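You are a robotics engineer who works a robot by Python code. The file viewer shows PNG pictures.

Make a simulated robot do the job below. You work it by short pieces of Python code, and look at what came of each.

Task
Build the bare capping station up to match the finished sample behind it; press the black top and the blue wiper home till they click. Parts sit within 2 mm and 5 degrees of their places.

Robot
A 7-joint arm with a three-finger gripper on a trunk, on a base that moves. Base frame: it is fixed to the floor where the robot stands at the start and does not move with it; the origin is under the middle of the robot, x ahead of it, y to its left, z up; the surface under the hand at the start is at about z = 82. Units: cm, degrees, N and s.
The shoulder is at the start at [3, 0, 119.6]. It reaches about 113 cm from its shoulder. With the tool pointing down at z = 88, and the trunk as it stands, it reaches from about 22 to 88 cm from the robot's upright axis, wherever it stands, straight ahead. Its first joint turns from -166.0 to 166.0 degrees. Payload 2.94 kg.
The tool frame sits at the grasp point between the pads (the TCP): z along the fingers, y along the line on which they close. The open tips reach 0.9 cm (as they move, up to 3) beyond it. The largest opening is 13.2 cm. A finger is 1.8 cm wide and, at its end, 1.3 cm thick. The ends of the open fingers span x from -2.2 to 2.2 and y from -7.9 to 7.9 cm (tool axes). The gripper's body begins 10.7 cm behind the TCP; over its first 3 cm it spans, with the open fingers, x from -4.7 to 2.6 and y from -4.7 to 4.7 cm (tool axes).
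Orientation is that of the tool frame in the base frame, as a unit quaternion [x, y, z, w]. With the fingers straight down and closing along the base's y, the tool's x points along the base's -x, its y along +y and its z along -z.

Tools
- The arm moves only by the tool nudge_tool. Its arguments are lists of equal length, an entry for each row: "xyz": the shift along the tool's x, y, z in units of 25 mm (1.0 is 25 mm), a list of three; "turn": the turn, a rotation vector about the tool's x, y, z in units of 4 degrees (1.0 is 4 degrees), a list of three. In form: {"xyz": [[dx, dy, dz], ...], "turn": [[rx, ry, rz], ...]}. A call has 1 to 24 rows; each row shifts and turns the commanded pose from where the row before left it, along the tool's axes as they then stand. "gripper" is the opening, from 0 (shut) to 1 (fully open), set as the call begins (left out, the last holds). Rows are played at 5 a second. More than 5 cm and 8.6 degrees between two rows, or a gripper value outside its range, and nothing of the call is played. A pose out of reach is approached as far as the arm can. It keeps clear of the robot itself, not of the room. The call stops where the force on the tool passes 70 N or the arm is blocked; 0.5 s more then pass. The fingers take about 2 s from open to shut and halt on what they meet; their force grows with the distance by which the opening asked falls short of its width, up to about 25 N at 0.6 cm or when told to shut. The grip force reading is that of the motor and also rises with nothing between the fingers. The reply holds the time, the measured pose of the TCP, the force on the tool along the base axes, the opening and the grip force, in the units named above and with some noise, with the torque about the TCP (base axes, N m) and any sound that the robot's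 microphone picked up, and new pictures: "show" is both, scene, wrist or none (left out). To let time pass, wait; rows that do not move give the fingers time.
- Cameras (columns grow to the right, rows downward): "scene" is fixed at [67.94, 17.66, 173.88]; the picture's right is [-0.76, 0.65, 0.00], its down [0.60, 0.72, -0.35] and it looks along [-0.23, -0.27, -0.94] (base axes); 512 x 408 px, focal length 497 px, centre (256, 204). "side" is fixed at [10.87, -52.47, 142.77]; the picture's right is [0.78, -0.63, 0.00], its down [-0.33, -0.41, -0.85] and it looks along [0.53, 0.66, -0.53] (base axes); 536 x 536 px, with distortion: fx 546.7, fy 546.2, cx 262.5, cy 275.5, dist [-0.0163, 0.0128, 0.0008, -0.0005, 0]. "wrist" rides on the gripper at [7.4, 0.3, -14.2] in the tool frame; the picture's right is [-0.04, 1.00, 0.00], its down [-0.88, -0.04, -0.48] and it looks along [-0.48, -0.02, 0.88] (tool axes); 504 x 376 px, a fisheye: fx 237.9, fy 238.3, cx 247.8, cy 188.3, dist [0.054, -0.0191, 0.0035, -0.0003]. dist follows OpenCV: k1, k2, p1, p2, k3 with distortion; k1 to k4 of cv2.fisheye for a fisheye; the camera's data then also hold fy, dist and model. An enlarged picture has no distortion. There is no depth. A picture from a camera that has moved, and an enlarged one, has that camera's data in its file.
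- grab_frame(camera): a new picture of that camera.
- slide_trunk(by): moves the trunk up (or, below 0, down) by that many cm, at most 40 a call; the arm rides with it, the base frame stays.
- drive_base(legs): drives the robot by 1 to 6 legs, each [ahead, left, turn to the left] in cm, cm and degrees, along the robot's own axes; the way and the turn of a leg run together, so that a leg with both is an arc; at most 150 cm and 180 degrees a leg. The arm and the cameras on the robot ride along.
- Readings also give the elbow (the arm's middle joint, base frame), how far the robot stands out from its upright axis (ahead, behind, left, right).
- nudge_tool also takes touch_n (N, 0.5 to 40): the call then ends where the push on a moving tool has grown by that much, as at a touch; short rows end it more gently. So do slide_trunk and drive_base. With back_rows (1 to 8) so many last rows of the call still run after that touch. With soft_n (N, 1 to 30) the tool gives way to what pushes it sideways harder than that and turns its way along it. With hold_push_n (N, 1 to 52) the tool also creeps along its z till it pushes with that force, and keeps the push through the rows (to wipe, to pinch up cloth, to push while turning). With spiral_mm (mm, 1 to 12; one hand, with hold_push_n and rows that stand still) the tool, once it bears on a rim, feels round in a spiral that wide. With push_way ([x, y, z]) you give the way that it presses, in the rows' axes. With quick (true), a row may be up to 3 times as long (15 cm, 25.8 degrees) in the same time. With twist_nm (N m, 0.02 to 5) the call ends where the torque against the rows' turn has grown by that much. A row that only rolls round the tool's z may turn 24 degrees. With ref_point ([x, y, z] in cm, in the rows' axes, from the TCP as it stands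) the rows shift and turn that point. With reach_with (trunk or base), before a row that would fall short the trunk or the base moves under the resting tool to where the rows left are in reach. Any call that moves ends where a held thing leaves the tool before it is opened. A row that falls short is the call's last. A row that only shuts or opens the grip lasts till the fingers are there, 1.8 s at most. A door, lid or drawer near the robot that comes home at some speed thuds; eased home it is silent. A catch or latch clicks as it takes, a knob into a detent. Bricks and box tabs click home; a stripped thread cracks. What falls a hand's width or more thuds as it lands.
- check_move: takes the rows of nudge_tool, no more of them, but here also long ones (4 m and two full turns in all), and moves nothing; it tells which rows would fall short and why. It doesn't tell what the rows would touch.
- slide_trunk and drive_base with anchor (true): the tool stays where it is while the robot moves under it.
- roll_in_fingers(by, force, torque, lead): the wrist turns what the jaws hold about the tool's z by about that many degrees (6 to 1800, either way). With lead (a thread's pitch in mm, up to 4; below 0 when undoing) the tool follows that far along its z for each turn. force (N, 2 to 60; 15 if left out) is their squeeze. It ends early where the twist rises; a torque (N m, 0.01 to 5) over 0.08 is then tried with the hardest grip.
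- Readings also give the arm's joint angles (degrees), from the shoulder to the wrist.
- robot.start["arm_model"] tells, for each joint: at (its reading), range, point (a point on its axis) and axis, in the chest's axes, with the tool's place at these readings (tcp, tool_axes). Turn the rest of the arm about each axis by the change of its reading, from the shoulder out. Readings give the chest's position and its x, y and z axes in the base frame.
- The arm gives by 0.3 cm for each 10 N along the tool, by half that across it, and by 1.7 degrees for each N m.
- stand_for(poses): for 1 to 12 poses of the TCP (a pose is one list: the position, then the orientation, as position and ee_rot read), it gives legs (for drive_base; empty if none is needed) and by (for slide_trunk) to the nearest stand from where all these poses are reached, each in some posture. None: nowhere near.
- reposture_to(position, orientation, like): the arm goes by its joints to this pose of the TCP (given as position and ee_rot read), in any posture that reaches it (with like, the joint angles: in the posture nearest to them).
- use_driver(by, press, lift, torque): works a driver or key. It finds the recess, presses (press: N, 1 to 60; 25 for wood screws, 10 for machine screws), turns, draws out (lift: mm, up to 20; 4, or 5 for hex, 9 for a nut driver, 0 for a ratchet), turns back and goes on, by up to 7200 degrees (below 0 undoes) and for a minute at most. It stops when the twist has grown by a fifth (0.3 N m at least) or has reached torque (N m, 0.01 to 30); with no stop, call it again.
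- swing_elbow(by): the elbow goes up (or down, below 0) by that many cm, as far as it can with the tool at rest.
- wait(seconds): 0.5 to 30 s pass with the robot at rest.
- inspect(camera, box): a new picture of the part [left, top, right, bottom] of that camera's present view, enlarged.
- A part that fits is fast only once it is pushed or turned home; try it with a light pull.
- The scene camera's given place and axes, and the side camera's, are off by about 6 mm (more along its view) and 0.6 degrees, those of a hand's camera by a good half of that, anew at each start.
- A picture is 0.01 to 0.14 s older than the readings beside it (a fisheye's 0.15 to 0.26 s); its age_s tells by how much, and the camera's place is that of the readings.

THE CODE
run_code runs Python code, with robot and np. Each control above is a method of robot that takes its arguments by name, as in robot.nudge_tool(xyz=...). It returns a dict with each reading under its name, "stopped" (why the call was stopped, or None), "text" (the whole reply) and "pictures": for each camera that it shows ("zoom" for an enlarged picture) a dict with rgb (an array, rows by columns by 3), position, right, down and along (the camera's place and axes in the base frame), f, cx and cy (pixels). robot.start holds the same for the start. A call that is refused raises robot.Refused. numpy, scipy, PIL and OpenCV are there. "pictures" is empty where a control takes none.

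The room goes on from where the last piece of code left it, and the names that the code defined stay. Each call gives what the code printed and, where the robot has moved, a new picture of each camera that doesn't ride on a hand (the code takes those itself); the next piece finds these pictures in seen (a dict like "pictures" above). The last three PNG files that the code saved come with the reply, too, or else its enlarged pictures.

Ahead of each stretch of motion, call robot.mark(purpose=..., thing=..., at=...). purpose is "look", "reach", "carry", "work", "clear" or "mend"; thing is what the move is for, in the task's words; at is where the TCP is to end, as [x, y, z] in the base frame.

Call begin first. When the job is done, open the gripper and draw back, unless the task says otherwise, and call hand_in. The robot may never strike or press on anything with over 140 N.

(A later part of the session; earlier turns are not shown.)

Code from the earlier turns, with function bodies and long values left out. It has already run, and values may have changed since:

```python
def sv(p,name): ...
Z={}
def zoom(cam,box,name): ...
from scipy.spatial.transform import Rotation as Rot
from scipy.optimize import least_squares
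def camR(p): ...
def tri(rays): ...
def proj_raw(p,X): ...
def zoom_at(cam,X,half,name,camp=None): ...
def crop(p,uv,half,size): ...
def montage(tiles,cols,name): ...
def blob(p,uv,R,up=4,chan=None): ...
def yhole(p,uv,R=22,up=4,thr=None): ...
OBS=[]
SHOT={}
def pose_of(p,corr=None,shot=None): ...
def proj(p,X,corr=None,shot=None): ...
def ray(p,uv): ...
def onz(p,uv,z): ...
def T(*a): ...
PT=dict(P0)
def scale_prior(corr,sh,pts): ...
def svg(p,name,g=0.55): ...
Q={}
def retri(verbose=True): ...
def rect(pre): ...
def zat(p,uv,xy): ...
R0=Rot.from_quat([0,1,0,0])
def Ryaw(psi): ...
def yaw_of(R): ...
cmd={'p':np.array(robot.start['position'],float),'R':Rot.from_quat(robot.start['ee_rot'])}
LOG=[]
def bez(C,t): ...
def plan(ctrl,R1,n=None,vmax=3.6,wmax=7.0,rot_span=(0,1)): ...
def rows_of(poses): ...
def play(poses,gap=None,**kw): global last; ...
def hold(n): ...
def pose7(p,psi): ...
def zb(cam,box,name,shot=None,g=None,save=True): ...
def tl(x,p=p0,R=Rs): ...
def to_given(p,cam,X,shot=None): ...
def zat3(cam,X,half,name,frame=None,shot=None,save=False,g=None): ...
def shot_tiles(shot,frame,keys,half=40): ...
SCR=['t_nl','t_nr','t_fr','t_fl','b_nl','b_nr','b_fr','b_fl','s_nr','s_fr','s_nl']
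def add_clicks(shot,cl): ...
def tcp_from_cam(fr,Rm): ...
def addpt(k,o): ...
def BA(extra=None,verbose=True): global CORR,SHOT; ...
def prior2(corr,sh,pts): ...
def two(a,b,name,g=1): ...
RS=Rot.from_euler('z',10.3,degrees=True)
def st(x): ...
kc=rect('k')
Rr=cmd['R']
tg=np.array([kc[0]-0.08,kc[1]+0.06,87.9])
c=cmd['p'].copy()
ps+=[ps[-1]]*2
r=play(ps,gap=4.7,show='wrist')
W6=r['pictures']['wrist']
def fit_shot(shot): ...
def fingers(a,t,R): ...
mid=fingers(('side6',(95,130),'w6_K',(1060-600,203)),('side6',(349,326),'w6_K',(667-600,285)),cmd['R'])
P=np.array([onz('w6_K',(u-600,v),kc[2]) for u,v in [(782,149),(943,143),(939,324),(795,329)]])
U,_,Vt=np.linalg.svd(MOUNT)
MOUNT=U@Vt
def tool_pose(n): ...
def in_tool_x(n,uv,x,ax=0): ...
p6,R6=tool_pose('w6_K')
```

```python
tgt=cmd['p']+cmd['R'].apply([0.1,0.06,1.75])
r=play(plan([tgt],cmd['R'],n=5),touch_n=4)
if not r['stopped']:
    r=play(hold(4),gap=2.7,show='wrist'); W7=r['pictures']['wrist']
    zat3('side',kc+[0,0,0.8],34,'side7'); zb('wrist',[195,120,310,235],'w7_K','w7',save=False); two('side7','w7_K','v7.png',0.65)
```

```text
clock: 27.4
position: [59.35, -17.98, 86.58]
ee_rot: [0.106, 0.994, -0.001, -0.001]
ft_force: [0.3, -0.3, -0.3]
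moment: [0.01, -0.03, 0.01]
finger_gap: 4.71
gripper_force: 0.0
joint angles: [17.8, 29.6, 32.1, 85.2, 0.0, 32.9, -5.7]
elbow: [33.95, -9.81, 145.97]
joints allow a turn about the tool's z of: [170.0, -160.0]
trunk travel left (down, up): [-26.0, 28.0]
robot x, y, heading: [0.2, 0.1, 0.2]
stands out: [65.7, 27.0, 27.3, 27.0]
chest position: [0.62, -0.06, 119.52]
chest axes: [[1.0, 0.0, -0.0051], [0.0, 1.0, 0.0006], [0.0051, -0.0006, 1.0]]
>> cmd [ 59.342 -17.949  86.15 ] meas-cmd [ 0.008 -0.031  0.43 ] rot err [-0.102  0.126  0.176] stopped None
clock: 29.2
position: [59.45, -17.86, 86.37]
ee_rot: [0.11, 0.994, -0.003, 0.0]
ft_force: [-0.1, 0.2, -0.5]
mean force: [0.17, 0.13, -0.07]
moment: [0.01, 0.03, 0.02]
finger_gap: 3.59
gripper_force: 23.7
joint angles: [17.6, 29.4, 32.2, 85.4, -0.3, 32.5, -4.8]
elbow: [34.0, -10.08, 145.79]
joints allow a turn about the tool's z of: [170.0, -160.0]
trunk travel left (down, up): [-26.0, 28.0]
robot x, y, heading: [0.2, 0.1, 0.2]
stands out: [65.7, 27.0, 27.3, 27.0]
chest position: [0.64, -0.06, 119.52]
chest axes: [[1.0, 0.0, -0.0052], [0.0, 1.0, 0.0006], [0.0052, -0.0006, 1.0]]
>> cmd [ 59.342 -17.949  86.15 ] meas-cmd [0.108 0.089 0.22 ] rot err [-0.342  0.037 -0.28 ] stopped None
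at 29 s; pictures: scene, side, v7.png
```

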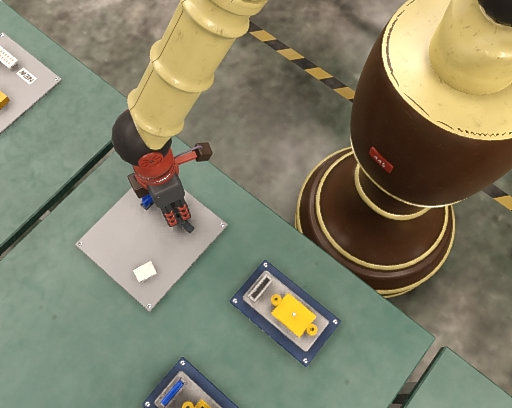

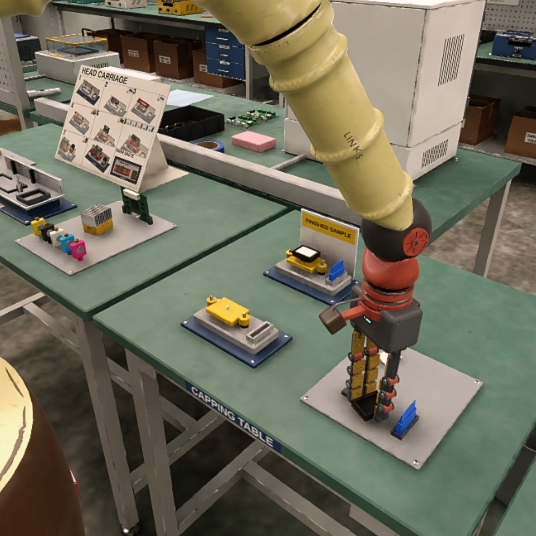

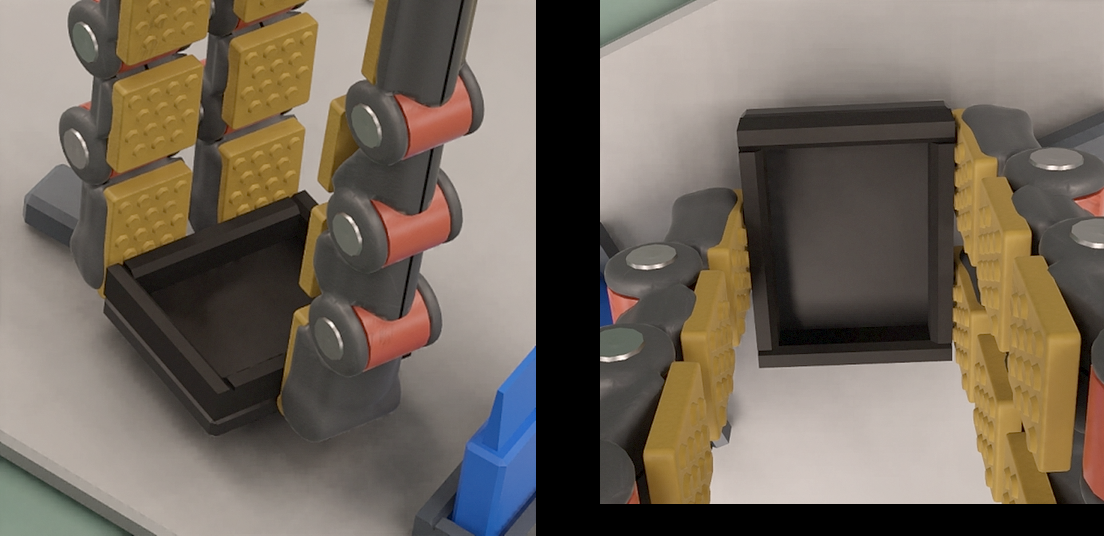

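```python
pg=Q['disc']+[0,0,1.6]
zat3('side',pg,24,'side7p'); zat3('scene',pg,24,'scene7p'); two('side7p','scene7p','v7p.png')
print(proj('side7p',pg),proj('scene7p',pg))
```

```text
[[272.635 269.986]] [[257.568 204.757]]
at 29 s; pictures: v7p.png
```

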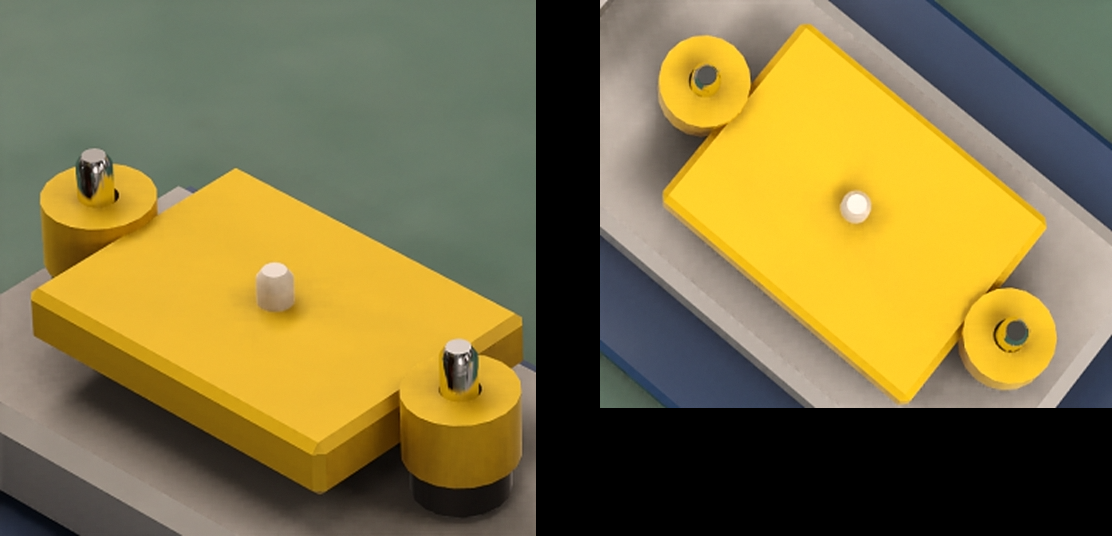

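```python
pg,e=T('side7p',(274.5,270),'scene7p',(256.5,204.5)); print(pg,e,st(pg))
tg=np.array([pg[0]-0.12,pg[1]-0.03,91.1])
robot.mark(purpose='carry',thing='black top',at=[pg[0],pg[1],90.3])
c=cmd['p'].copy()
ps=plan([c+[0,0,7],c+[-.3,1,11],tg+[0.3,-2,7],tg+[0,0,3.5],tg],Ryaw(10.3-90),vmax=3.8,wmax=8.2,rot_span=(0.1,0.95)); ps+= [ps[-1]]*4; print(len(ps))
r=play(ps,show='wrist'); W8=r['pictures']['wrist']; sv(W8,'w8.png')
shot_tiles('w8',W8,['b_nl','b_nr','b_fr','b_fl','t_nl','t_fl','s_nr','s_nl'])
zat3('side',pg+[0,0,1.5],26,'side8'); zb('wrist',[205,130,301,226],'w8_K','w8',save=False); two('side8','w8_K','v8.png',0.55)
```

```text
[55.469 12.267 87.288] [0.004 0.004] [ 0.014  1.777 87.288]
20
clock: 34.0
position: [55.45, 12.25, 91.4]
ee_rot: [0.641, 0.768, 0.002, 0.002]
ft_force: [1.0, 0.3, 0.1]
mean force: [0.24, -0.25, -0.18]
moment: [0.0, 0.01, -0.02]
finger_gap: 3.59
gripper_force: 24.6
joint angles: [-13.0, 18.5, 34.0, 94.9, 0.0, 32.1, 92.7]
elbow: [29.9, 6.19, 151.21]
joints allow a turn about the tool's z of: [80.0, -260.0]
trunk travel left (down, up): [-26.0, 28.0]
robot x, y, heading: [0.2, 0.1, 0.2]
stands out: [61.3, 27.0, 27.7, 27.0]
chest position: [0.64, 0.11, 119.42]
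chest axes: [[1.0, 0.0, -0.0047], [0.0, 1.0, -0.0018], [0.0047, 0.0018, 1.0]]
>> cmd [55.349 12.237 91.1  ] meas-cmd [0.101 0.013 0.3  ] rot err [ 0.029 -0.323  0.001] stopped None
at 34 s; pictures: scene, side, w8.png, m_w8.png, v8.png
```

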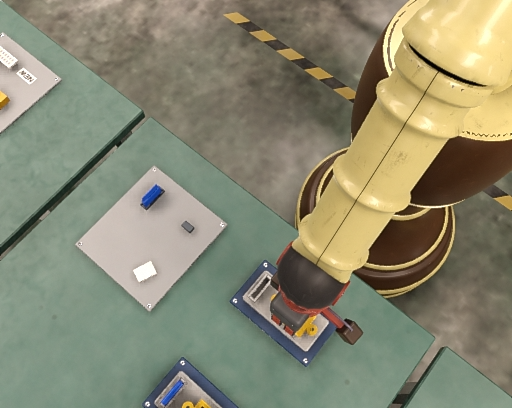

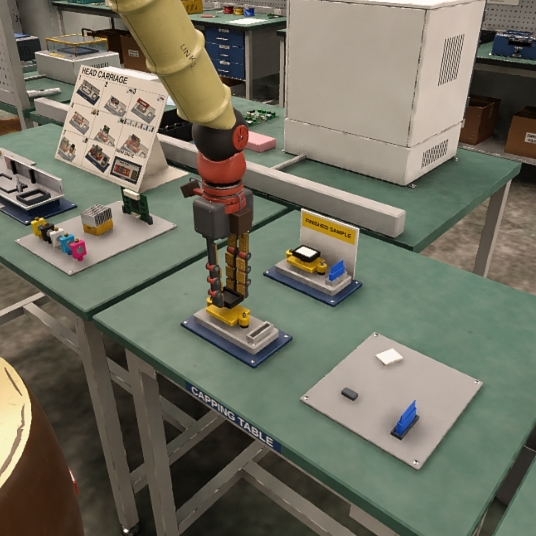

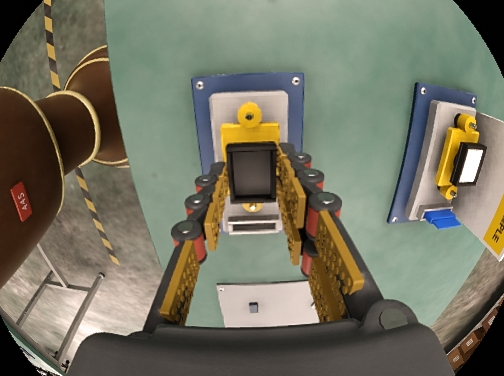

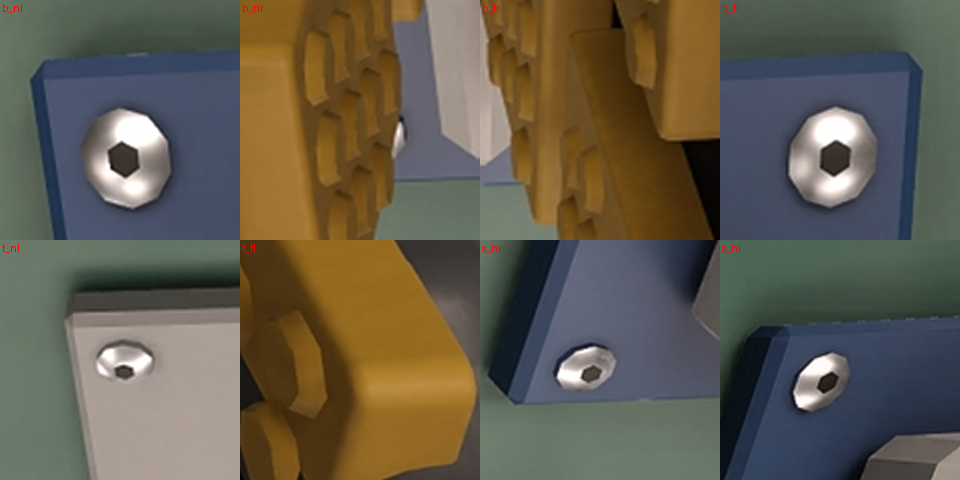

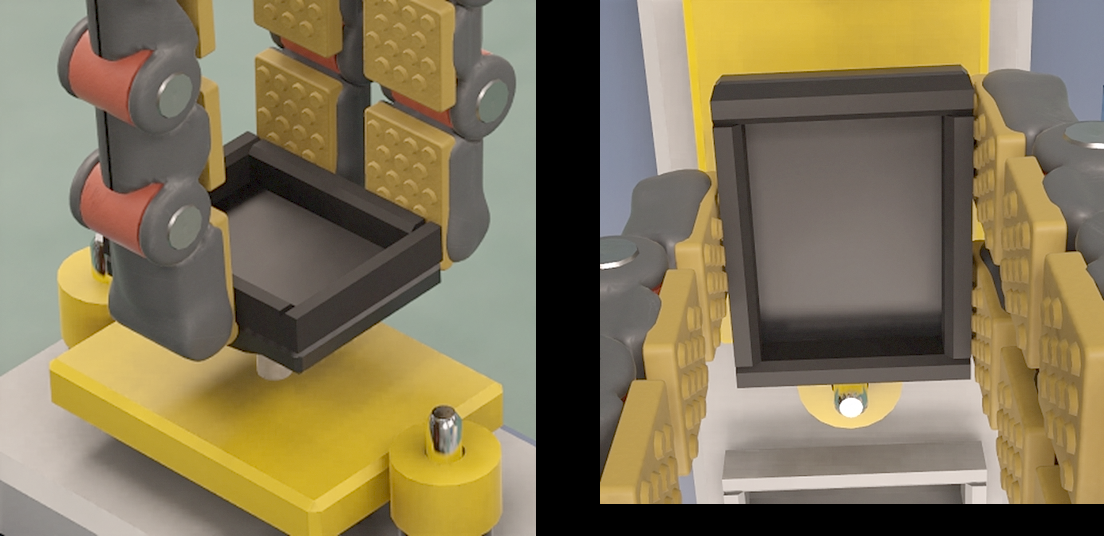

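```python
add_clicks('w8',[(123,159),None,None,(835,158),(124,372),None,(592,373),(828,382)]); fit_shot('w8')
def fit_rect(obs,hx,hy,c0,tilt_sig=1.5):
    def res(x):
        R=RS*Rot.from_rotvec(np.radians(x[3:]))
        return np.r_[np.concatenate([(proj(n,x[:3]+R.apply([sx*hx,sy*hy,dz]))[0]-uv) for n,(sx,sy,dz),uv in obs]),x[3:5]/tilt_sig]
    s=least_squares(res,np.r_[c0,0,0,0]); print('fit',s.x,'station',st(s.x[:3]),'res',s.fun[:-2]); return s.x
obs=[('side8',(-1,-1,0),(297,318)),('side8',(1,-1,0),(441,226)),('side8',(1,1,0),(248,131)),
     ('w8_K',(-1,1,0),(110,101)),('w8_K',(1,1,0),(374,90)),('w8_K',(1,-1,0),(371,379)),('w8_K',(-1,-1,0),(137,388))]
xk=fit_rect(obs,1.795,2.29,pg+[0,0,2.4]); print('err',RS.inv().apply(xk[:3]-pg))
print('pinR check',proj('w8_K',Q['pinR']),(251,407))
zb('wrist',[420,100,500,235],'w8_sample','w8',g=0.7);
```

```text
w8 [-0.054  0.312  0.043 -0.012 -0.053 -0.055] res px [ 0.232  0.002 -0.11   0.148 -0.208  0.049 -0.068  0.03   0.086 -0.398]
fit [55.515 12.319 89.697 -0.519 -0.07   0.168] station [ 0.069  1.819 89.697] res [-2.669  1.24  -0.025  0.387 -2.092  0.572  0.358  0.895  1.458 -0.229  1.246  0.752  0.674  1.161]
err [0.055 0.042 2.41 ]
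pinR check [[250.501 406.367]] (251, 407)
at 34 s; pictures: w8_sample.png
```

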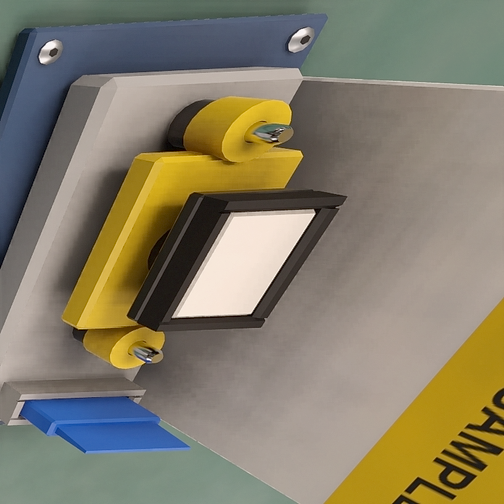

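```python
S=[T('w8_sample',a,'s_sample2',b) for a,b in [((223,198),(124,162)),((347,195),(222,106)),((159,331),(286,229)),((263,327),(380,168))]]
off=(PT['s_nr']+PT['s_nl']+PT['s_fr']-PT['b_nr']-PT['b_nl']-PT['b_fr'])/3
print('sample black',[st(x-off) for x,e in S],[e for x,e in S])
c=cmd['p'].copy(); dl=RS.apply([-0.06,-0.025,0]); Rr=cmd['R']
robot.mark(purpose='carry',thing='black top',at=list(c+dl+[0.1,0.0,-0.8]))
ps=[(c+dl*f+[0,0,-z],Rr) for f,z in [(0.7,.12),(1,.3),(1,.5),(1,.68),(1,.85),(1,1.0),(1,1.12)]]; ps+=[ps[-1]]*2
r=play(ps,touch_n=10)
zat3('side',pg+[0,0,1.5],26,'side9',save=True,g=.55);
print(proj('side9',[pg*[1,1,0]+RS.apply([-1.795,-2.29,z]) for z in (88.6,88.8,89.0)]))
```

```text
sample black [array([-1.784,  4.125, 88.545]), array([ 1.867,  4.074, 88.56 ]), array([-1.732, -0.466, 88.631]), array([ 1.804, -0.469, 88.649])] [array([0.069, 0.069]), array([0.003, 0.003]), array([0.04, 0.04]), array([0.018, 0.018])]
clock: 35.9
position: [55.48, 12.25, 90.25]
ee_rot: [0.64, 0.768, 0.003, 0.001]
ft_force: [-1.1, 2.8, 2.5]
mean force: [-0.06, 2.37, 2.3]
moment: [0.15, 0.03, -0.03]
finger_gap: 3.59
gripper_force: 24.6
joint angles: [-12.9, 19.5, 34.5, 94.5, 0.5, 31.0, 92.2]
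elbow: [30.2, 6.46, 150.26]
joints allow a turn about the tool's z of: [80.0, -260.0]
trunk travel left (down, up): [-26.0, 28.0]
robot x, y, heading: [0.2, 0.1, 0.2]
stands out: [61.3, 27.0, 27.8, 27.0]
chest position: [0.51, 0.33, 119.56]
chest axes: [[1.0, 0.0001, -0.0045], [-0.0001, 1.0, -0.0023], [0.0045, 0.0023, 1.0]]
heard: snap
>> cmd [55.294 12.202 89.98 ] meas-cmd [0.186 0.048 0.27 ] rot err [ 0.191 -0.308  0.089] stopped None
[[295.486 376.81 ]
 [295.112 366.989]
 [294.737 357.145]]
at 36 s; pictures: scene, side, side9.png
```

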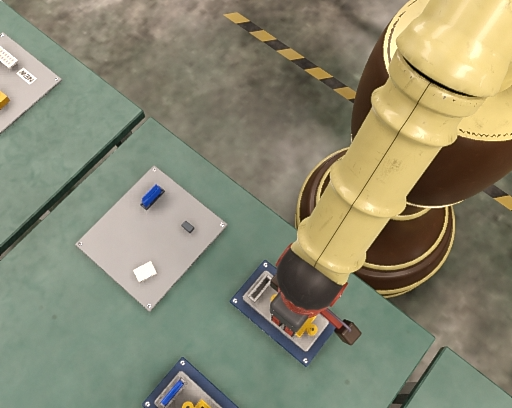

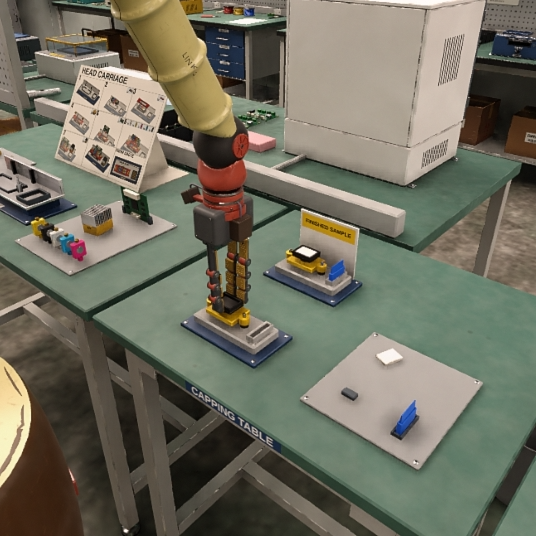

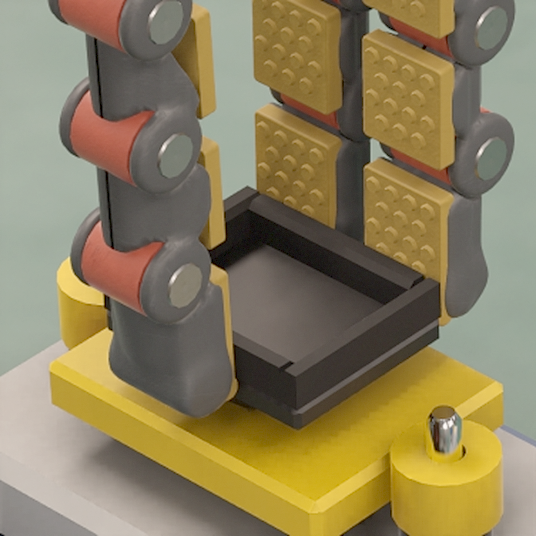

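```python
c=cmd['p'].copy(); Rr=cmd['R']; kseat=c.copy()
robot.mark(purpose='work',thing='black top',at=[55.47,12.25,90.2])
ps=[(c+[0,0.02,-z],Rr) for z in (.1,.2,.28,.28,.28)]
r=play(ps,touch_n=14)
ps=[(c+[0,0.03,z],Rr) for z in (-.1,.08,.22,.33,.33,.33)]
r=play(ps,touch_n=16)
zat3('side',pg+[0,0,1.5],26,'side10'); two('side9','side10','v10.png',.6)
```

```text
clock: 37.1
position: [55.49, 12.25, 90.25]
ee_rot: [0.64, 0.768, 0.003, 0.001]
ft_force: [-2.0, 2.2, 6.1]
mean force: [-1.01, 2.33, 6.25]
moment: [0.14, 0.15, 0.02]
finger_gap: 3.59
gripper_force: 24.6
joint angles: [-12.9, 19.7, 34.4, 94.3, 0.5, 31.1, 92.2]
elbow: [30.52, 6.41, 150.28]
joints allow a turn about the tool's z of: [80.0, -260.0]
trunk travel left (down, up): [-26.0, 28.0]
robot x, y, heading: [0.2, 0.1, 0.2]
stands out: [61.3, 27.0, 27.8, 27.0]
chest position: [0.41, 0.3, 119.59]
chest axes: [[1.0, 0.0, -0.0039], [0.0, 1.0, -0.0021], [0.0039, 0.0021, 1.0]]
>> cmd [55.294 12.222 89.7  ] meas-cmd [0.196 0.028 0.55 ] rot err [ 0.191 -0.308  0.089] stopped None
clock: 38.5
position: [55.41, 12.36, 90.36]
ee_rot: [0.64, 0.768, 0.003, 0.002]
ft_force: [0.4, 3.2, -0.8]
mean force: [0.18, 3.14, -0.95]
moment: [0.13, 0.02, 0.03]
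finger_gap: 3.59
gripper_force: 24.4
joint angles: [-13.0, 19.2, 34.5, 94.7, 0.3, 31.0, 92.3]
elbow: [30.27, 6.08, 150.55]
joints allow a turn about the tool's z of: [80.0, -260.0]
trunk travel left (down, up): [-26.0, 28.0]
robot x, y, heading: [0.2, 0.1, 0.2]
stands out: [61.2, 27.0, 27.8, 27.0]
chest position: [0.54, 0.29, 119.43]
chest axes: [[1.0, 0.0, -0.0049], [0.0, 1.0, -0.0024], [0.0049, 0.0024, 1.0]]
>> cmd [55.294 12.232 90.31 ] meas-cmd [0.116 0.128 0.05 ] rot err [ 0.117 -0.396  0.089] stopped None
at 39 s; pictures: scene, side, v10.png
```

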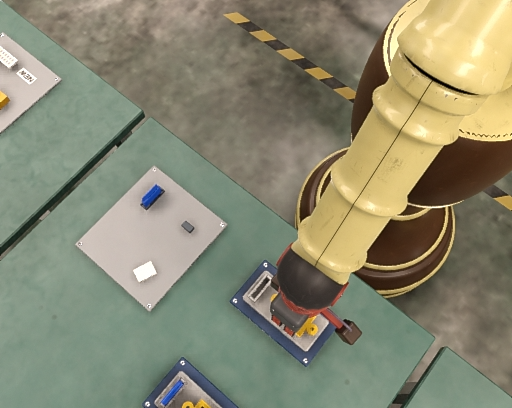

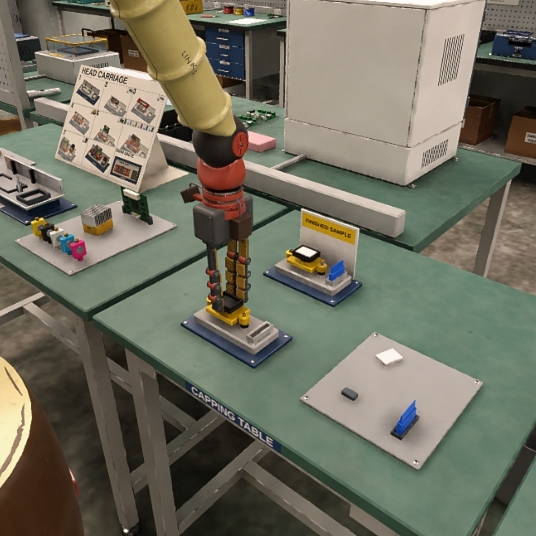

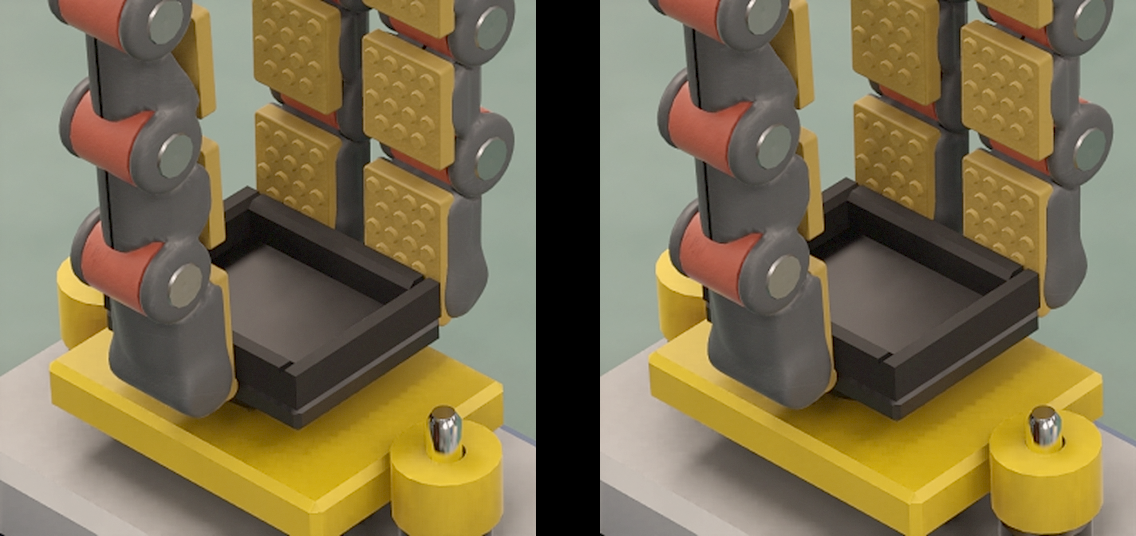

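```python
Rr=cmd['R']
r=play([(kseat+[0,0.06,z],Rr) for z in (.2,.05,-.06,-.06)],touch_n=14)
c=cmd['p'].copy()
robot.mark(purpose='clear',thing='black top',at=list(c+[0.1,0.1,3.0]))
r=play(hold(3)+plan([c+[0,0,2.7]],Rr,n=4),gap=4.5)
pc=rect('p')
tg=np.array([pc[0]-0.1,pc[1]+0.06,86.7])
robot.mark(purpose='reach',thing='white pad',at=[pc[0],pc[1],85.6])
c=cmd['p'].copy()
ps=plan([c+[0.3,-2,3.5],tg+[-2,2,9],tg+[0,0,4],tg],Ryaw(-10.3),vmax=3.8,wmax=8.2,rot_span=(0.02,0.95)); ps+=[ps[-1]]*3; print(len(ps))
r=play(ps,gap=3.8,show='wrist'); W11=r['pictures']['wrist']
shot_tiles('w11',W11,['t_nr','t_fr','t_fl','b_fr','s_nr','s_fr'])
zat3('side',pc+[0,0,1.8],30,'side11'); zb('wrist',[190,115,315,225],'w11_P','w11',save=False); two('side11','w11_P','v11.png',1)
zat3('side',pg+[0,0,1],22,'side11k'); zat3('scene',pg+[0,0,1],20,'scene11k'); two('side11k','scene11k','v11k.png',.55)
```

```text
clock: 39.5
position: [55.38, 12.23, 90.28]
ee_rot: [0.64, 0.768, 0.001, -0.001]
ft_force: [-0.9, -0.6, 3.1]
moment: [0.1, 0.07, 0.0]
finger_gap: 3.59
gripper_force: 25.0
joint angles: [-13.0, 19.7, 34.4, 94.3, 0.3, 31.2, 92.4]
elbow: [30.21, 6.25, 150.41]
joints allow a turn about the tool's z of: [80.0, -260.0]
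trunk travel left (down, up): [-26.0, 28.0]
robot x, y, heading: [0.2, 0.1, 0.2]
stands out: [61.3, 27.0, 27.7, 27.0]
chest position: [0.5, 0.16, 119.44]
chest axes: [[1.0, -0.0001, -0.0043], [0.0001, 1.0, -0.0018], [0.0043, 0.0018, 1.0]]
>> cmd [55.294 12.262 89.92 ] meas-cmd [ 0.086 -0.032  0.36 ] rot err [0.161 0.015 0.089] stopped None
clock: 41.8
position: [55.37, 12.19, 92.87]
ee_rot: [0.64, 0.768, 0.001, -0.001]
ft_force: [0.0, -0.2, 0.9]
moment: [0.02, 0.01, 0.01]
finger_gap: 4.51
gripper_force: 0.1
joint angles: [-13.0, 17.5, 33.3, 95.1, 0.2, 33.7, 92.4]
elbow: [29.1, 6.01, 151.79]
joints allow a turn about the tool's z of: [80.0, -260.0]
trunk travel left (down, up): [-26.0, 28.0]
robot x, y, heading: [0.2, 0.1, 0.2]
stands out: [61.5, 27.0, 27.8, 27.0]
chest position: [0.54, 0.18, 119.43]
chest axes: [[1.0, 0.0, -0.0046], [0.0, 1.0, -0.0019], [0.0046, 0.0019, 1.0]]
>> cmd [55.294 12.262 92.62 ] meas-cmd [ 0.076 -0.072  0.25 ] rot err [0.161 0.015 0.089] stopped None
p [ 71.148 -11.774  83.468] L 3.521539624480526 -9.907419526047581 W 2.4739210075342513 -10.818290474403128
18
clock: 46.1
position: [71.25, -11.79, 86.87]
ee_rot: [0.089, 0.996, -0.003, 0.002]
ft_force: [0.0, 1.0, 0.2]
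mean force: [0.17, 0.0, 0.08]
moment: [0.0, -0.03, -0.01]
finger_gap: 3.82
gripper_force: 0.0
joint angles: [9.8, 41.3, 25.8, 69.3, -0.4, 43.1, 0.6]
elbow: [39.51, -6.23, 141.04]
joints allow a turn about the tool's z of: [170.0, -170.0]
trunk travel left (down, up): [-26.0, 28.0]
robot x, y, heading: [0.2, 0.1, 0.2]
stands out: [77.0, 27.0, 27.4, 27.0]
chest position: [0.76, -0.02, 119.53]
chest axes: [[1.0, 0.0, -0.0062], [0.0, 1.0, 0.0001], [0.0062, -0.0001, 1.0]]
>> cmd [ 71.048 -11.714  86.7  ] meas-cmd [ 0.202 -0.076  0.17 ] rot err [-0.363 -0.197  0.088] stopped None
at 46 s; pictures: scene, side, m_w11.png, v11.png, v11k.png
```

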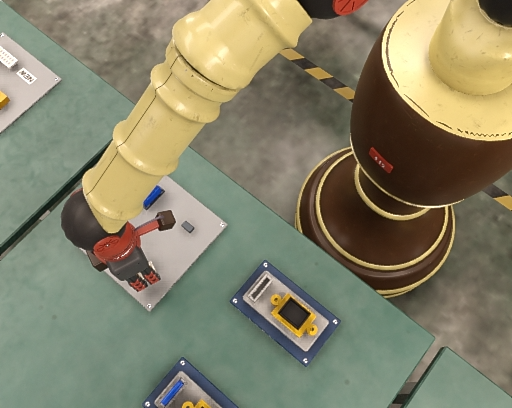

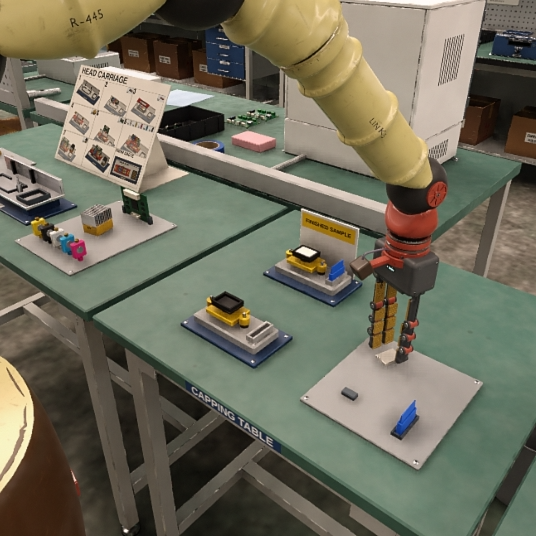

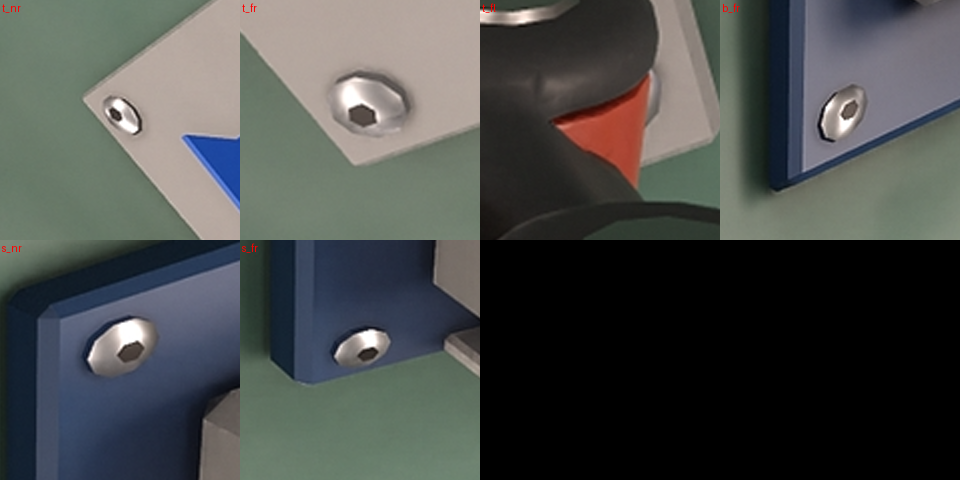

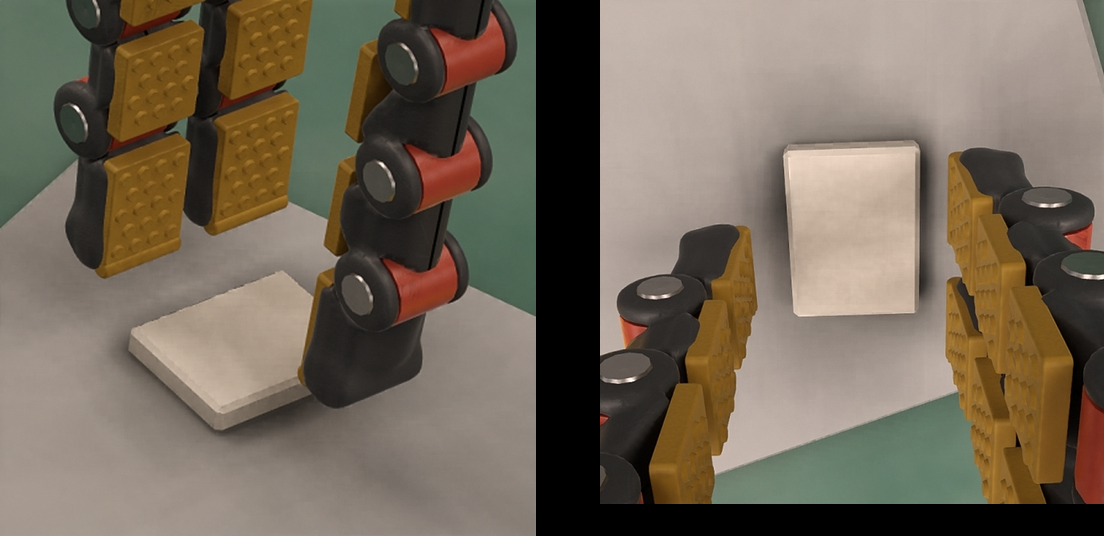

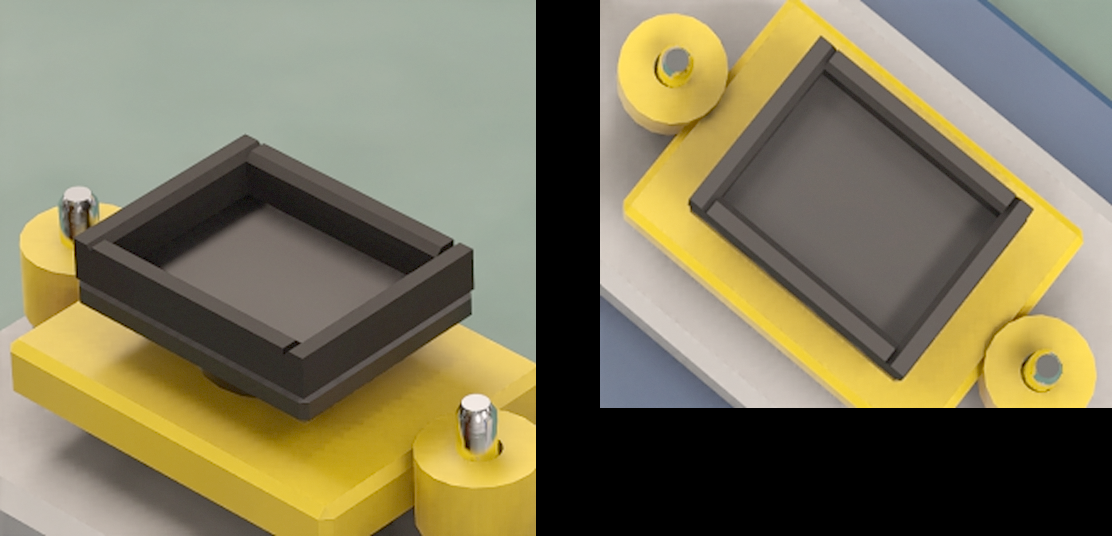

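```python
add_clicks('w11',[(116,115),(362,114),None,(849,110),(131,352),(367,354)]); fit_shot('w11')
mid=fingers(('side11',(72,124),'w11_P',(447,195.5)),('side11',(355,295),'w11_P',(59,286)),cmd['R'])
p11,R11=tool_pose('w11_P'); print(p11,np.degrees((R11*cmd['R'].inv()).as_rotvec()))
P=np.array([onz('w11_P',(u-600,v),pc[2]-.08) for u,v in [(783,154),(921,150),(918,312),(793,316.5)]]); print(P.mean(0),pc,tl(P.mean(0),mid,cmd['R']),tl(P,p11,R11))
print('tip',T('side11',(104,278),'w11_P',(349,154)),T('side11',(212,235),'w11_P',(346,279)))
obs=[('side11k',(-1,-1,0),(304,359)),('side11k',(1,-1,0),(474,250)),('side11k',(1,1,0),(245,134)),('side11k',(-1,1,0),(75,237)),
     ('scene11k',(-1,-1,0),(221,35)),('scene11k',(-1,1,0),(433,210)),('scene11k',(1,1,0),(303,376)),('scene11k',(1,-1,0),(90,200))]
xk=fit_rect(obs,1.795,2.29,pg+[0,0,1.3],5)
a=T('side11k',(248,166),'scene11k',(293,346)); print('inner corner',a,RS.inv().apply(a[0]-xk[:3]), zat('side11k',(249,195),a[0]))
```

```text
w11 [ 0.048 -0.098 -0.075  0.061 -0.165 -0.024] res px [-0.145  0.027 -0.002 -0.119 -0.269  0.188  0.233 -0.024  0.002  0.049]
caps [69.527 -8.336 87.212] [ 69.686 -14.803  87.269] [0.051 0.051] [0.044 0.044] mid [ 71.269 -11.872  87.24 ] mid-cmd [ 0.221 -0.158  0.54 ] A-T [1.313 6.334 0.057]
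[ 71.264 -11.907  86.958] [-0.322 -0.11   0.074]
[ 71.189 -11.789  83.388] [ 71.148 -11.774  83.468] [0.093 0.067 3.853] [[ 1.934 -1.218  3.571]
 [ 1.901  1.508  3.557]
 [-1.707  1.45   3.567]
 [-1.709 -1.257  3.581]]
tip (array([69.485, -9.583, 84.356]), array([0.067, 0.067])) (array([ 71.972, -10.065,  84.437]), array([0.072, 0.072]))
fit [55.494 12.266 88.603  0.159  0.35   0.209] station [ 0.038  1.771 88.603] res [-1.218  0.085  0.814 -0.141  0.368 -0.205 -2.695  0.346 -1.249 -0.224  1.198 -1.081 -0.487  1.929 -2.691 -0.249]
inner corner (array([56.568, 14.363, 88.391]), array([0.027, 0.027])) [ 1.433  1.872 -0.212] (np.float64(87.879), np.float64(0.03))
at 46 s; pictures: none, as the robot has not moved
```

```python
tgt=cmd['p']+cmd['R'].apply([0.09,0.05,1.28])
ps=plan([tgt],cmd['R'],n=5); ps+=[ps[-1]]*3
r=play(ps,touch_n=3.5,show='wrist'); W12=r['pictures']['wrist']
shot_tiles('w12',W12,['t_nr','t_fr','t_fl','b_fr','s_nr','s_fr'])
zat3('side',pc+[0,0,1.6],26,'side12'); zb('wrist',[190,115,315,225],'w12_P','w12',save=False); two('side12','w12_P','v12.png',1)
```

```text
clock: 47.9
position: [71.14, -11.7, 85.67]
ee_rot: [0.089, 0.996, -0.003, 0.002]
ft_force: [0.2, 0.4, 0.2]
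mean force: [0.62, -0.03, 0.02]
moment: [-0.01, -0.02, 0.01]
finger_gap: 3.82
gripper_force: 0.1
joint angles: [9.7, 42.1, 26.2, 69.1, -0.4, 42.1, 0.7]
elbow: [39.94, -6.36, 140.63]
joints allow a turn about the tool's z of: [170.0, -170.0]
trunk travel left (down, up): [-26.0, 28.0]
robot x, y, heading: [0.2, 0.1, 0.2]
stands out: [76.8, 27.0, 27.4, 27.0]
chest position: [0.76, -0.02, 119.53]
chest axes: [[1.0, 0.0, -0.0062], [0.0, 1.0, 0.0001], [0.0062, -0.0001, 1.0]]
>> cmd [ 70.969 -11.649  85.42 ] meas-cmd [ 0.171 -0.051  0.25 ] rot err [-0.363 -0.197  0.088] stopped None
at 48 s; pictures: scene, side, m_w12.png, v12.png
```

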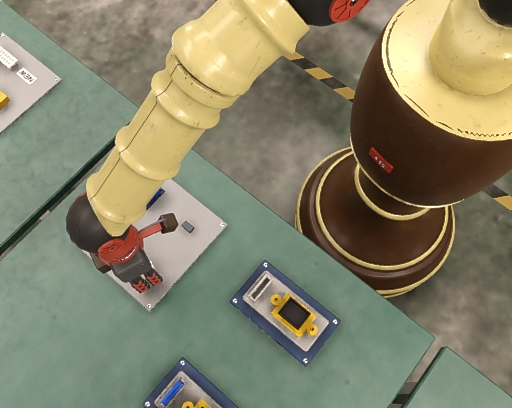

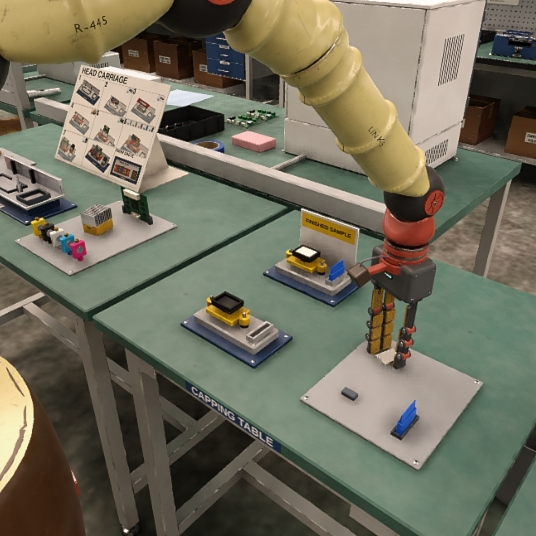

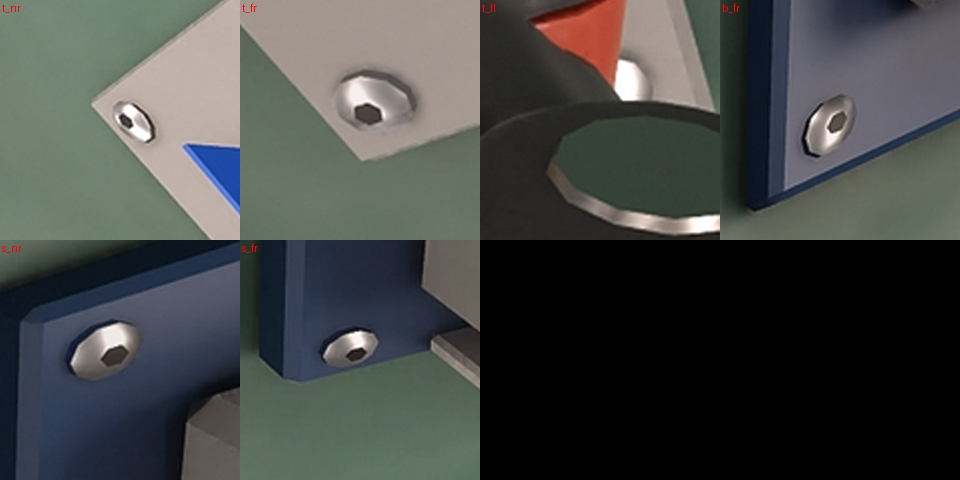

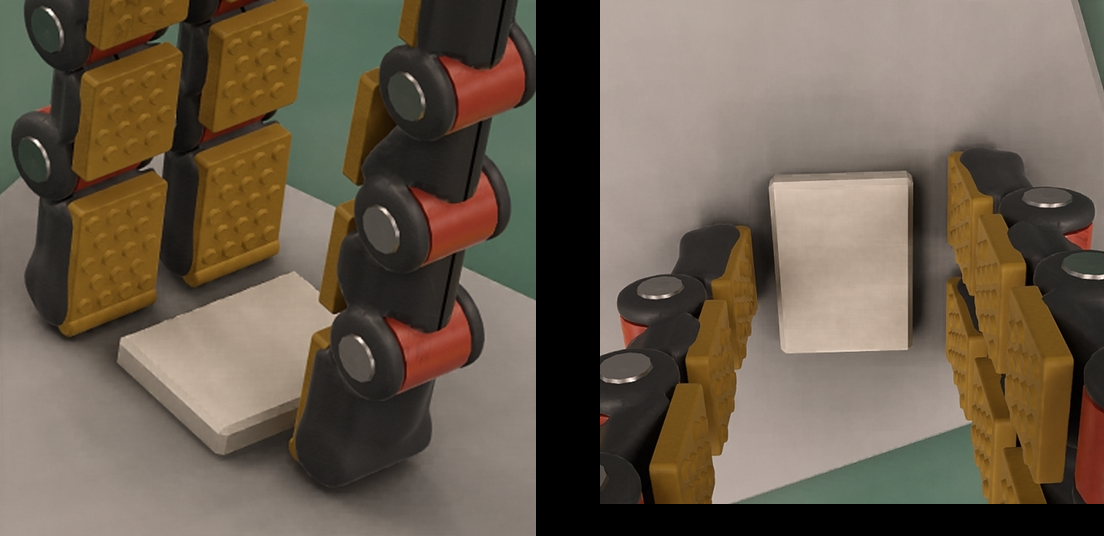

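```python
add_clicks('w12',[(126,121),(367,113),None,(837,123),(115,356),(356,354)]); fit_shot('w12')
mid=fingers(('side12',(34,159),'w12_P',(447,195.5)),('side12',(356,359),'w12_P',(59,286)),cmd['R'])
p12,R12=tool_pose('w12_P'); print(p12,np.degrees((R12*cmd['R'].inv()).as_rotvec()))
P=np.array([onz('w12_P',(u-600,v),pc[2]-.08) for u,v in [(768,185),(914,181),(910,349),(780,353.5)]]); print(P.mean(0),pc,tl(P.mean(0),mid,cmd['R']),tl(P,p12,R12))
print('tip',T('side12',(67,336),'w12_P',(349,154)),T('side12',(191,287),'w12_P',(346,279)))
print('pad top',T('side12',(223,424),'w12_P',(176,188)),'pad foot',T('side12',(221,455),'w12_P',(173,174)))
```

```text
w12 [-0.027 -0.043  0.088  0.044 -0.058 -0.015] res px [-0.248  0.053  0.027 -0.158 -0.235  0.216  0.22  -0.009  0.044  0.037]
caps [69.426 -8.117 85.961] [ 69.594 -14.607  85.974] [0.016 0.016] [0.001 0.001] mid [ 71.172 -11.664  85.967] mid-cmd [ 0.204 -0.015  0.547] A-T [1.326 6.355 0.013]
[ 71.088 -11.652  85.76 ] [-0.323 -0.105  0.068]
[ 71.181 -11.802  83.388] [ 71.148 -11.774  83.468] [-0.033 -0.133  2.579] [[ 1.726 -1.453  2.375]
 [ 1.691  1.28   2.361]
 [-1.931  1.192  2.372]
 [-1.933 -1.491  2.386]]
tip (array([69.363, -9.348, 83.08 ]), array([0.032, 0.032])) (array([71.882, -9.824, 83.12 ]), array([0.043, 0.043]))
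pad top (array([ 69.195, -12.648,  83.525]), array([0.018, 0.018])) pad foot (array([ 69.116, -12.732,  82.969]), array([0.04, 0.04]))
at 48 s; pictures: none, as the robot has not moved
```

```python
c=cmd['p']+cmd['R'].apply([0,-0.08,0])
r=play([(c,cmd['R'])]*4,gap=2.3,show='wrist')
zat3('side',pc+[0,0,1.6],26,'side13'); zb('wrist',[190,115,315,225],'w13_P','w13',save=False); two('side13','w13_P','v13.png',1)
```

```text
clock: 49.5
position: [71.12, -11.93, 85.7]
ee_rot: [0.089, 0.996, 0.0, 0.004]
ft_force: [0.2, 0.0, 0.0]
mean force: [0.16, -0.15, -0.27]
moment: [-0.03, -0.02, 0.01]
finger_gap: 2.68
gripper_force: 13.7
joint angles: [10.0, 42.1, 26.2, 69.1, 0.2, 42.0, 0.0]
elbow: [39.8, -6.51, 140.7]
joints allow a turn about the tool's z of: [170.0, -170.0]
trunk travel left (down, up): [-26.0, 28.0]
robot x, y, heading: [0.2, 0.1, 0.2]
stands out: [76.8, 27.0, 27.4, 27.0]
chest position: [0.76, -0.02, 119.53]
chest axes: [[1.0, 0.0, -0.0062], [0.0, 1.0, 0.0001], [0.0062, -0.0001, 1.0]]
>> cmd [ 70.954 -11.728  85.42 ] meas-cmd [ 0.166 -0.202  0.28 ] rot err [-0.041 -0.457  0.088] stopped None
at 50 s; pictures: scene, side, v13.png
```

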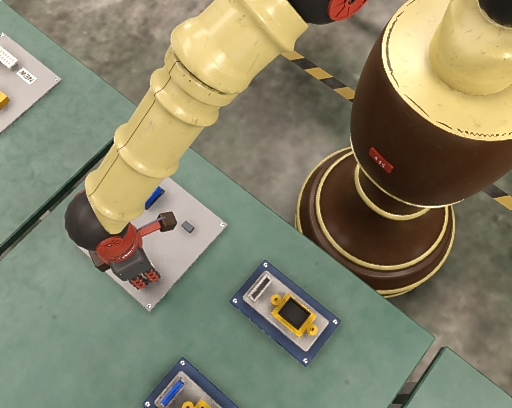

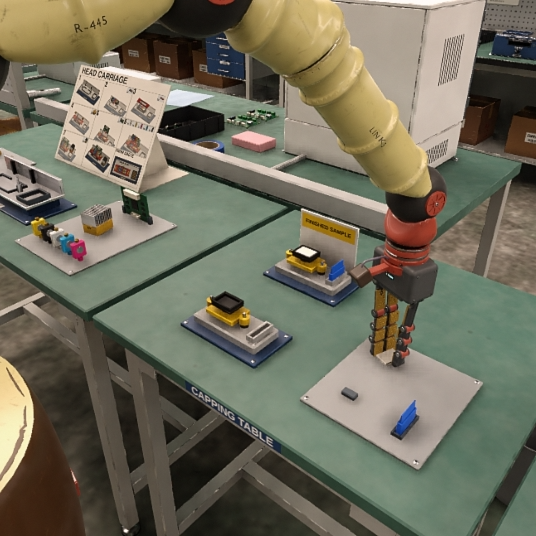

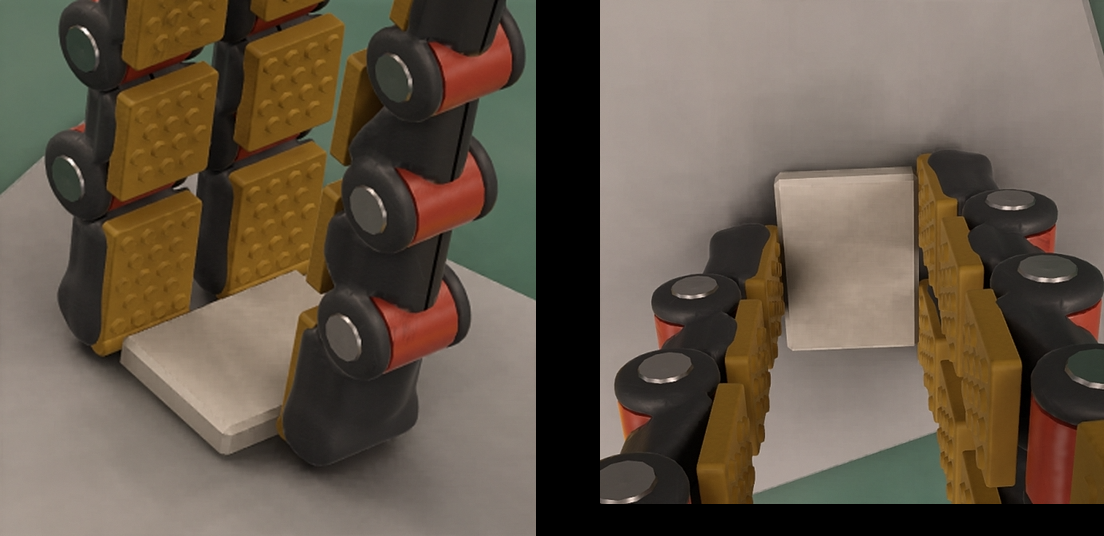

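```python
tg=np.array([55.32,12.2,91.65])
robot.mark(purpose='carry',thing='white pad',at=[55.48,12.25,91.2])
c=cmd['p'].copy()
ps=plan([c+[0,0,6],c+[-2,3,11],tg+[1.3,-2,6],tg+[0,0,3],tg],Ryaw(10.35-90),vmax=3.8,wmax=8.2,rot_span=(0.05,0.95)); ps+= [ps[-1]]*5; print(len(ps))
r=play(ps,show='wrist'); W14=r['pictures']['wrist']
shot_tiles('w14',W14,['b_nl','b_nr','b_fr','b_fl','t_nl','t_fl','s_nr','s_nl'])
zat3('side',pg+[0,0,1.8],22,'side14'); zb('wrist',[205,125,301,221],'w14_P','w14',save=False); two('side14','w14_P','v14.png',0.7)
```

```text
20
clock: 54.2
position: [55.48, 12.33, 91.93]
ee_rot: [0.64, 0.768, -0.001, 0.0]
ft_force: [0.7, 0.4, -0.7]
mean force: [-0.09, 0.1, -0.04]
moment: [-0.01, -0.03, -0.02]
finger_gap: 2.68
gripper_force: 13.5
joint angles: [-13.1, 17.9, 34.4, 94.4, -0.2, 33.0, 92.9]
elbow: [29.23, 5.91, 151.42]
joints allow a turn about the tool's z of: [80.0, -260.0]
trunk travel left (down, up): [-26.0, 28.0]
robot x, y, heading: [0.2, 0.1, 0.2]
stands out: [61.4, 27.0, 27.8, 27.0]
chest position: [0.56, 0.3, 119.56]
chest axes: [[1.0, 0.0, -0.0047], [0.0, 1.0, -0.0019], [0.0047, 0.0019, 1.0]]
>> cmd [55.32 12.2  91.65] meas-cmd [0.16 0.13 0.28] rot err [-0.088  0.073  0.039] stopped None
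at 54 s; pictures: scene, side, m_w14.png, v14.png
```

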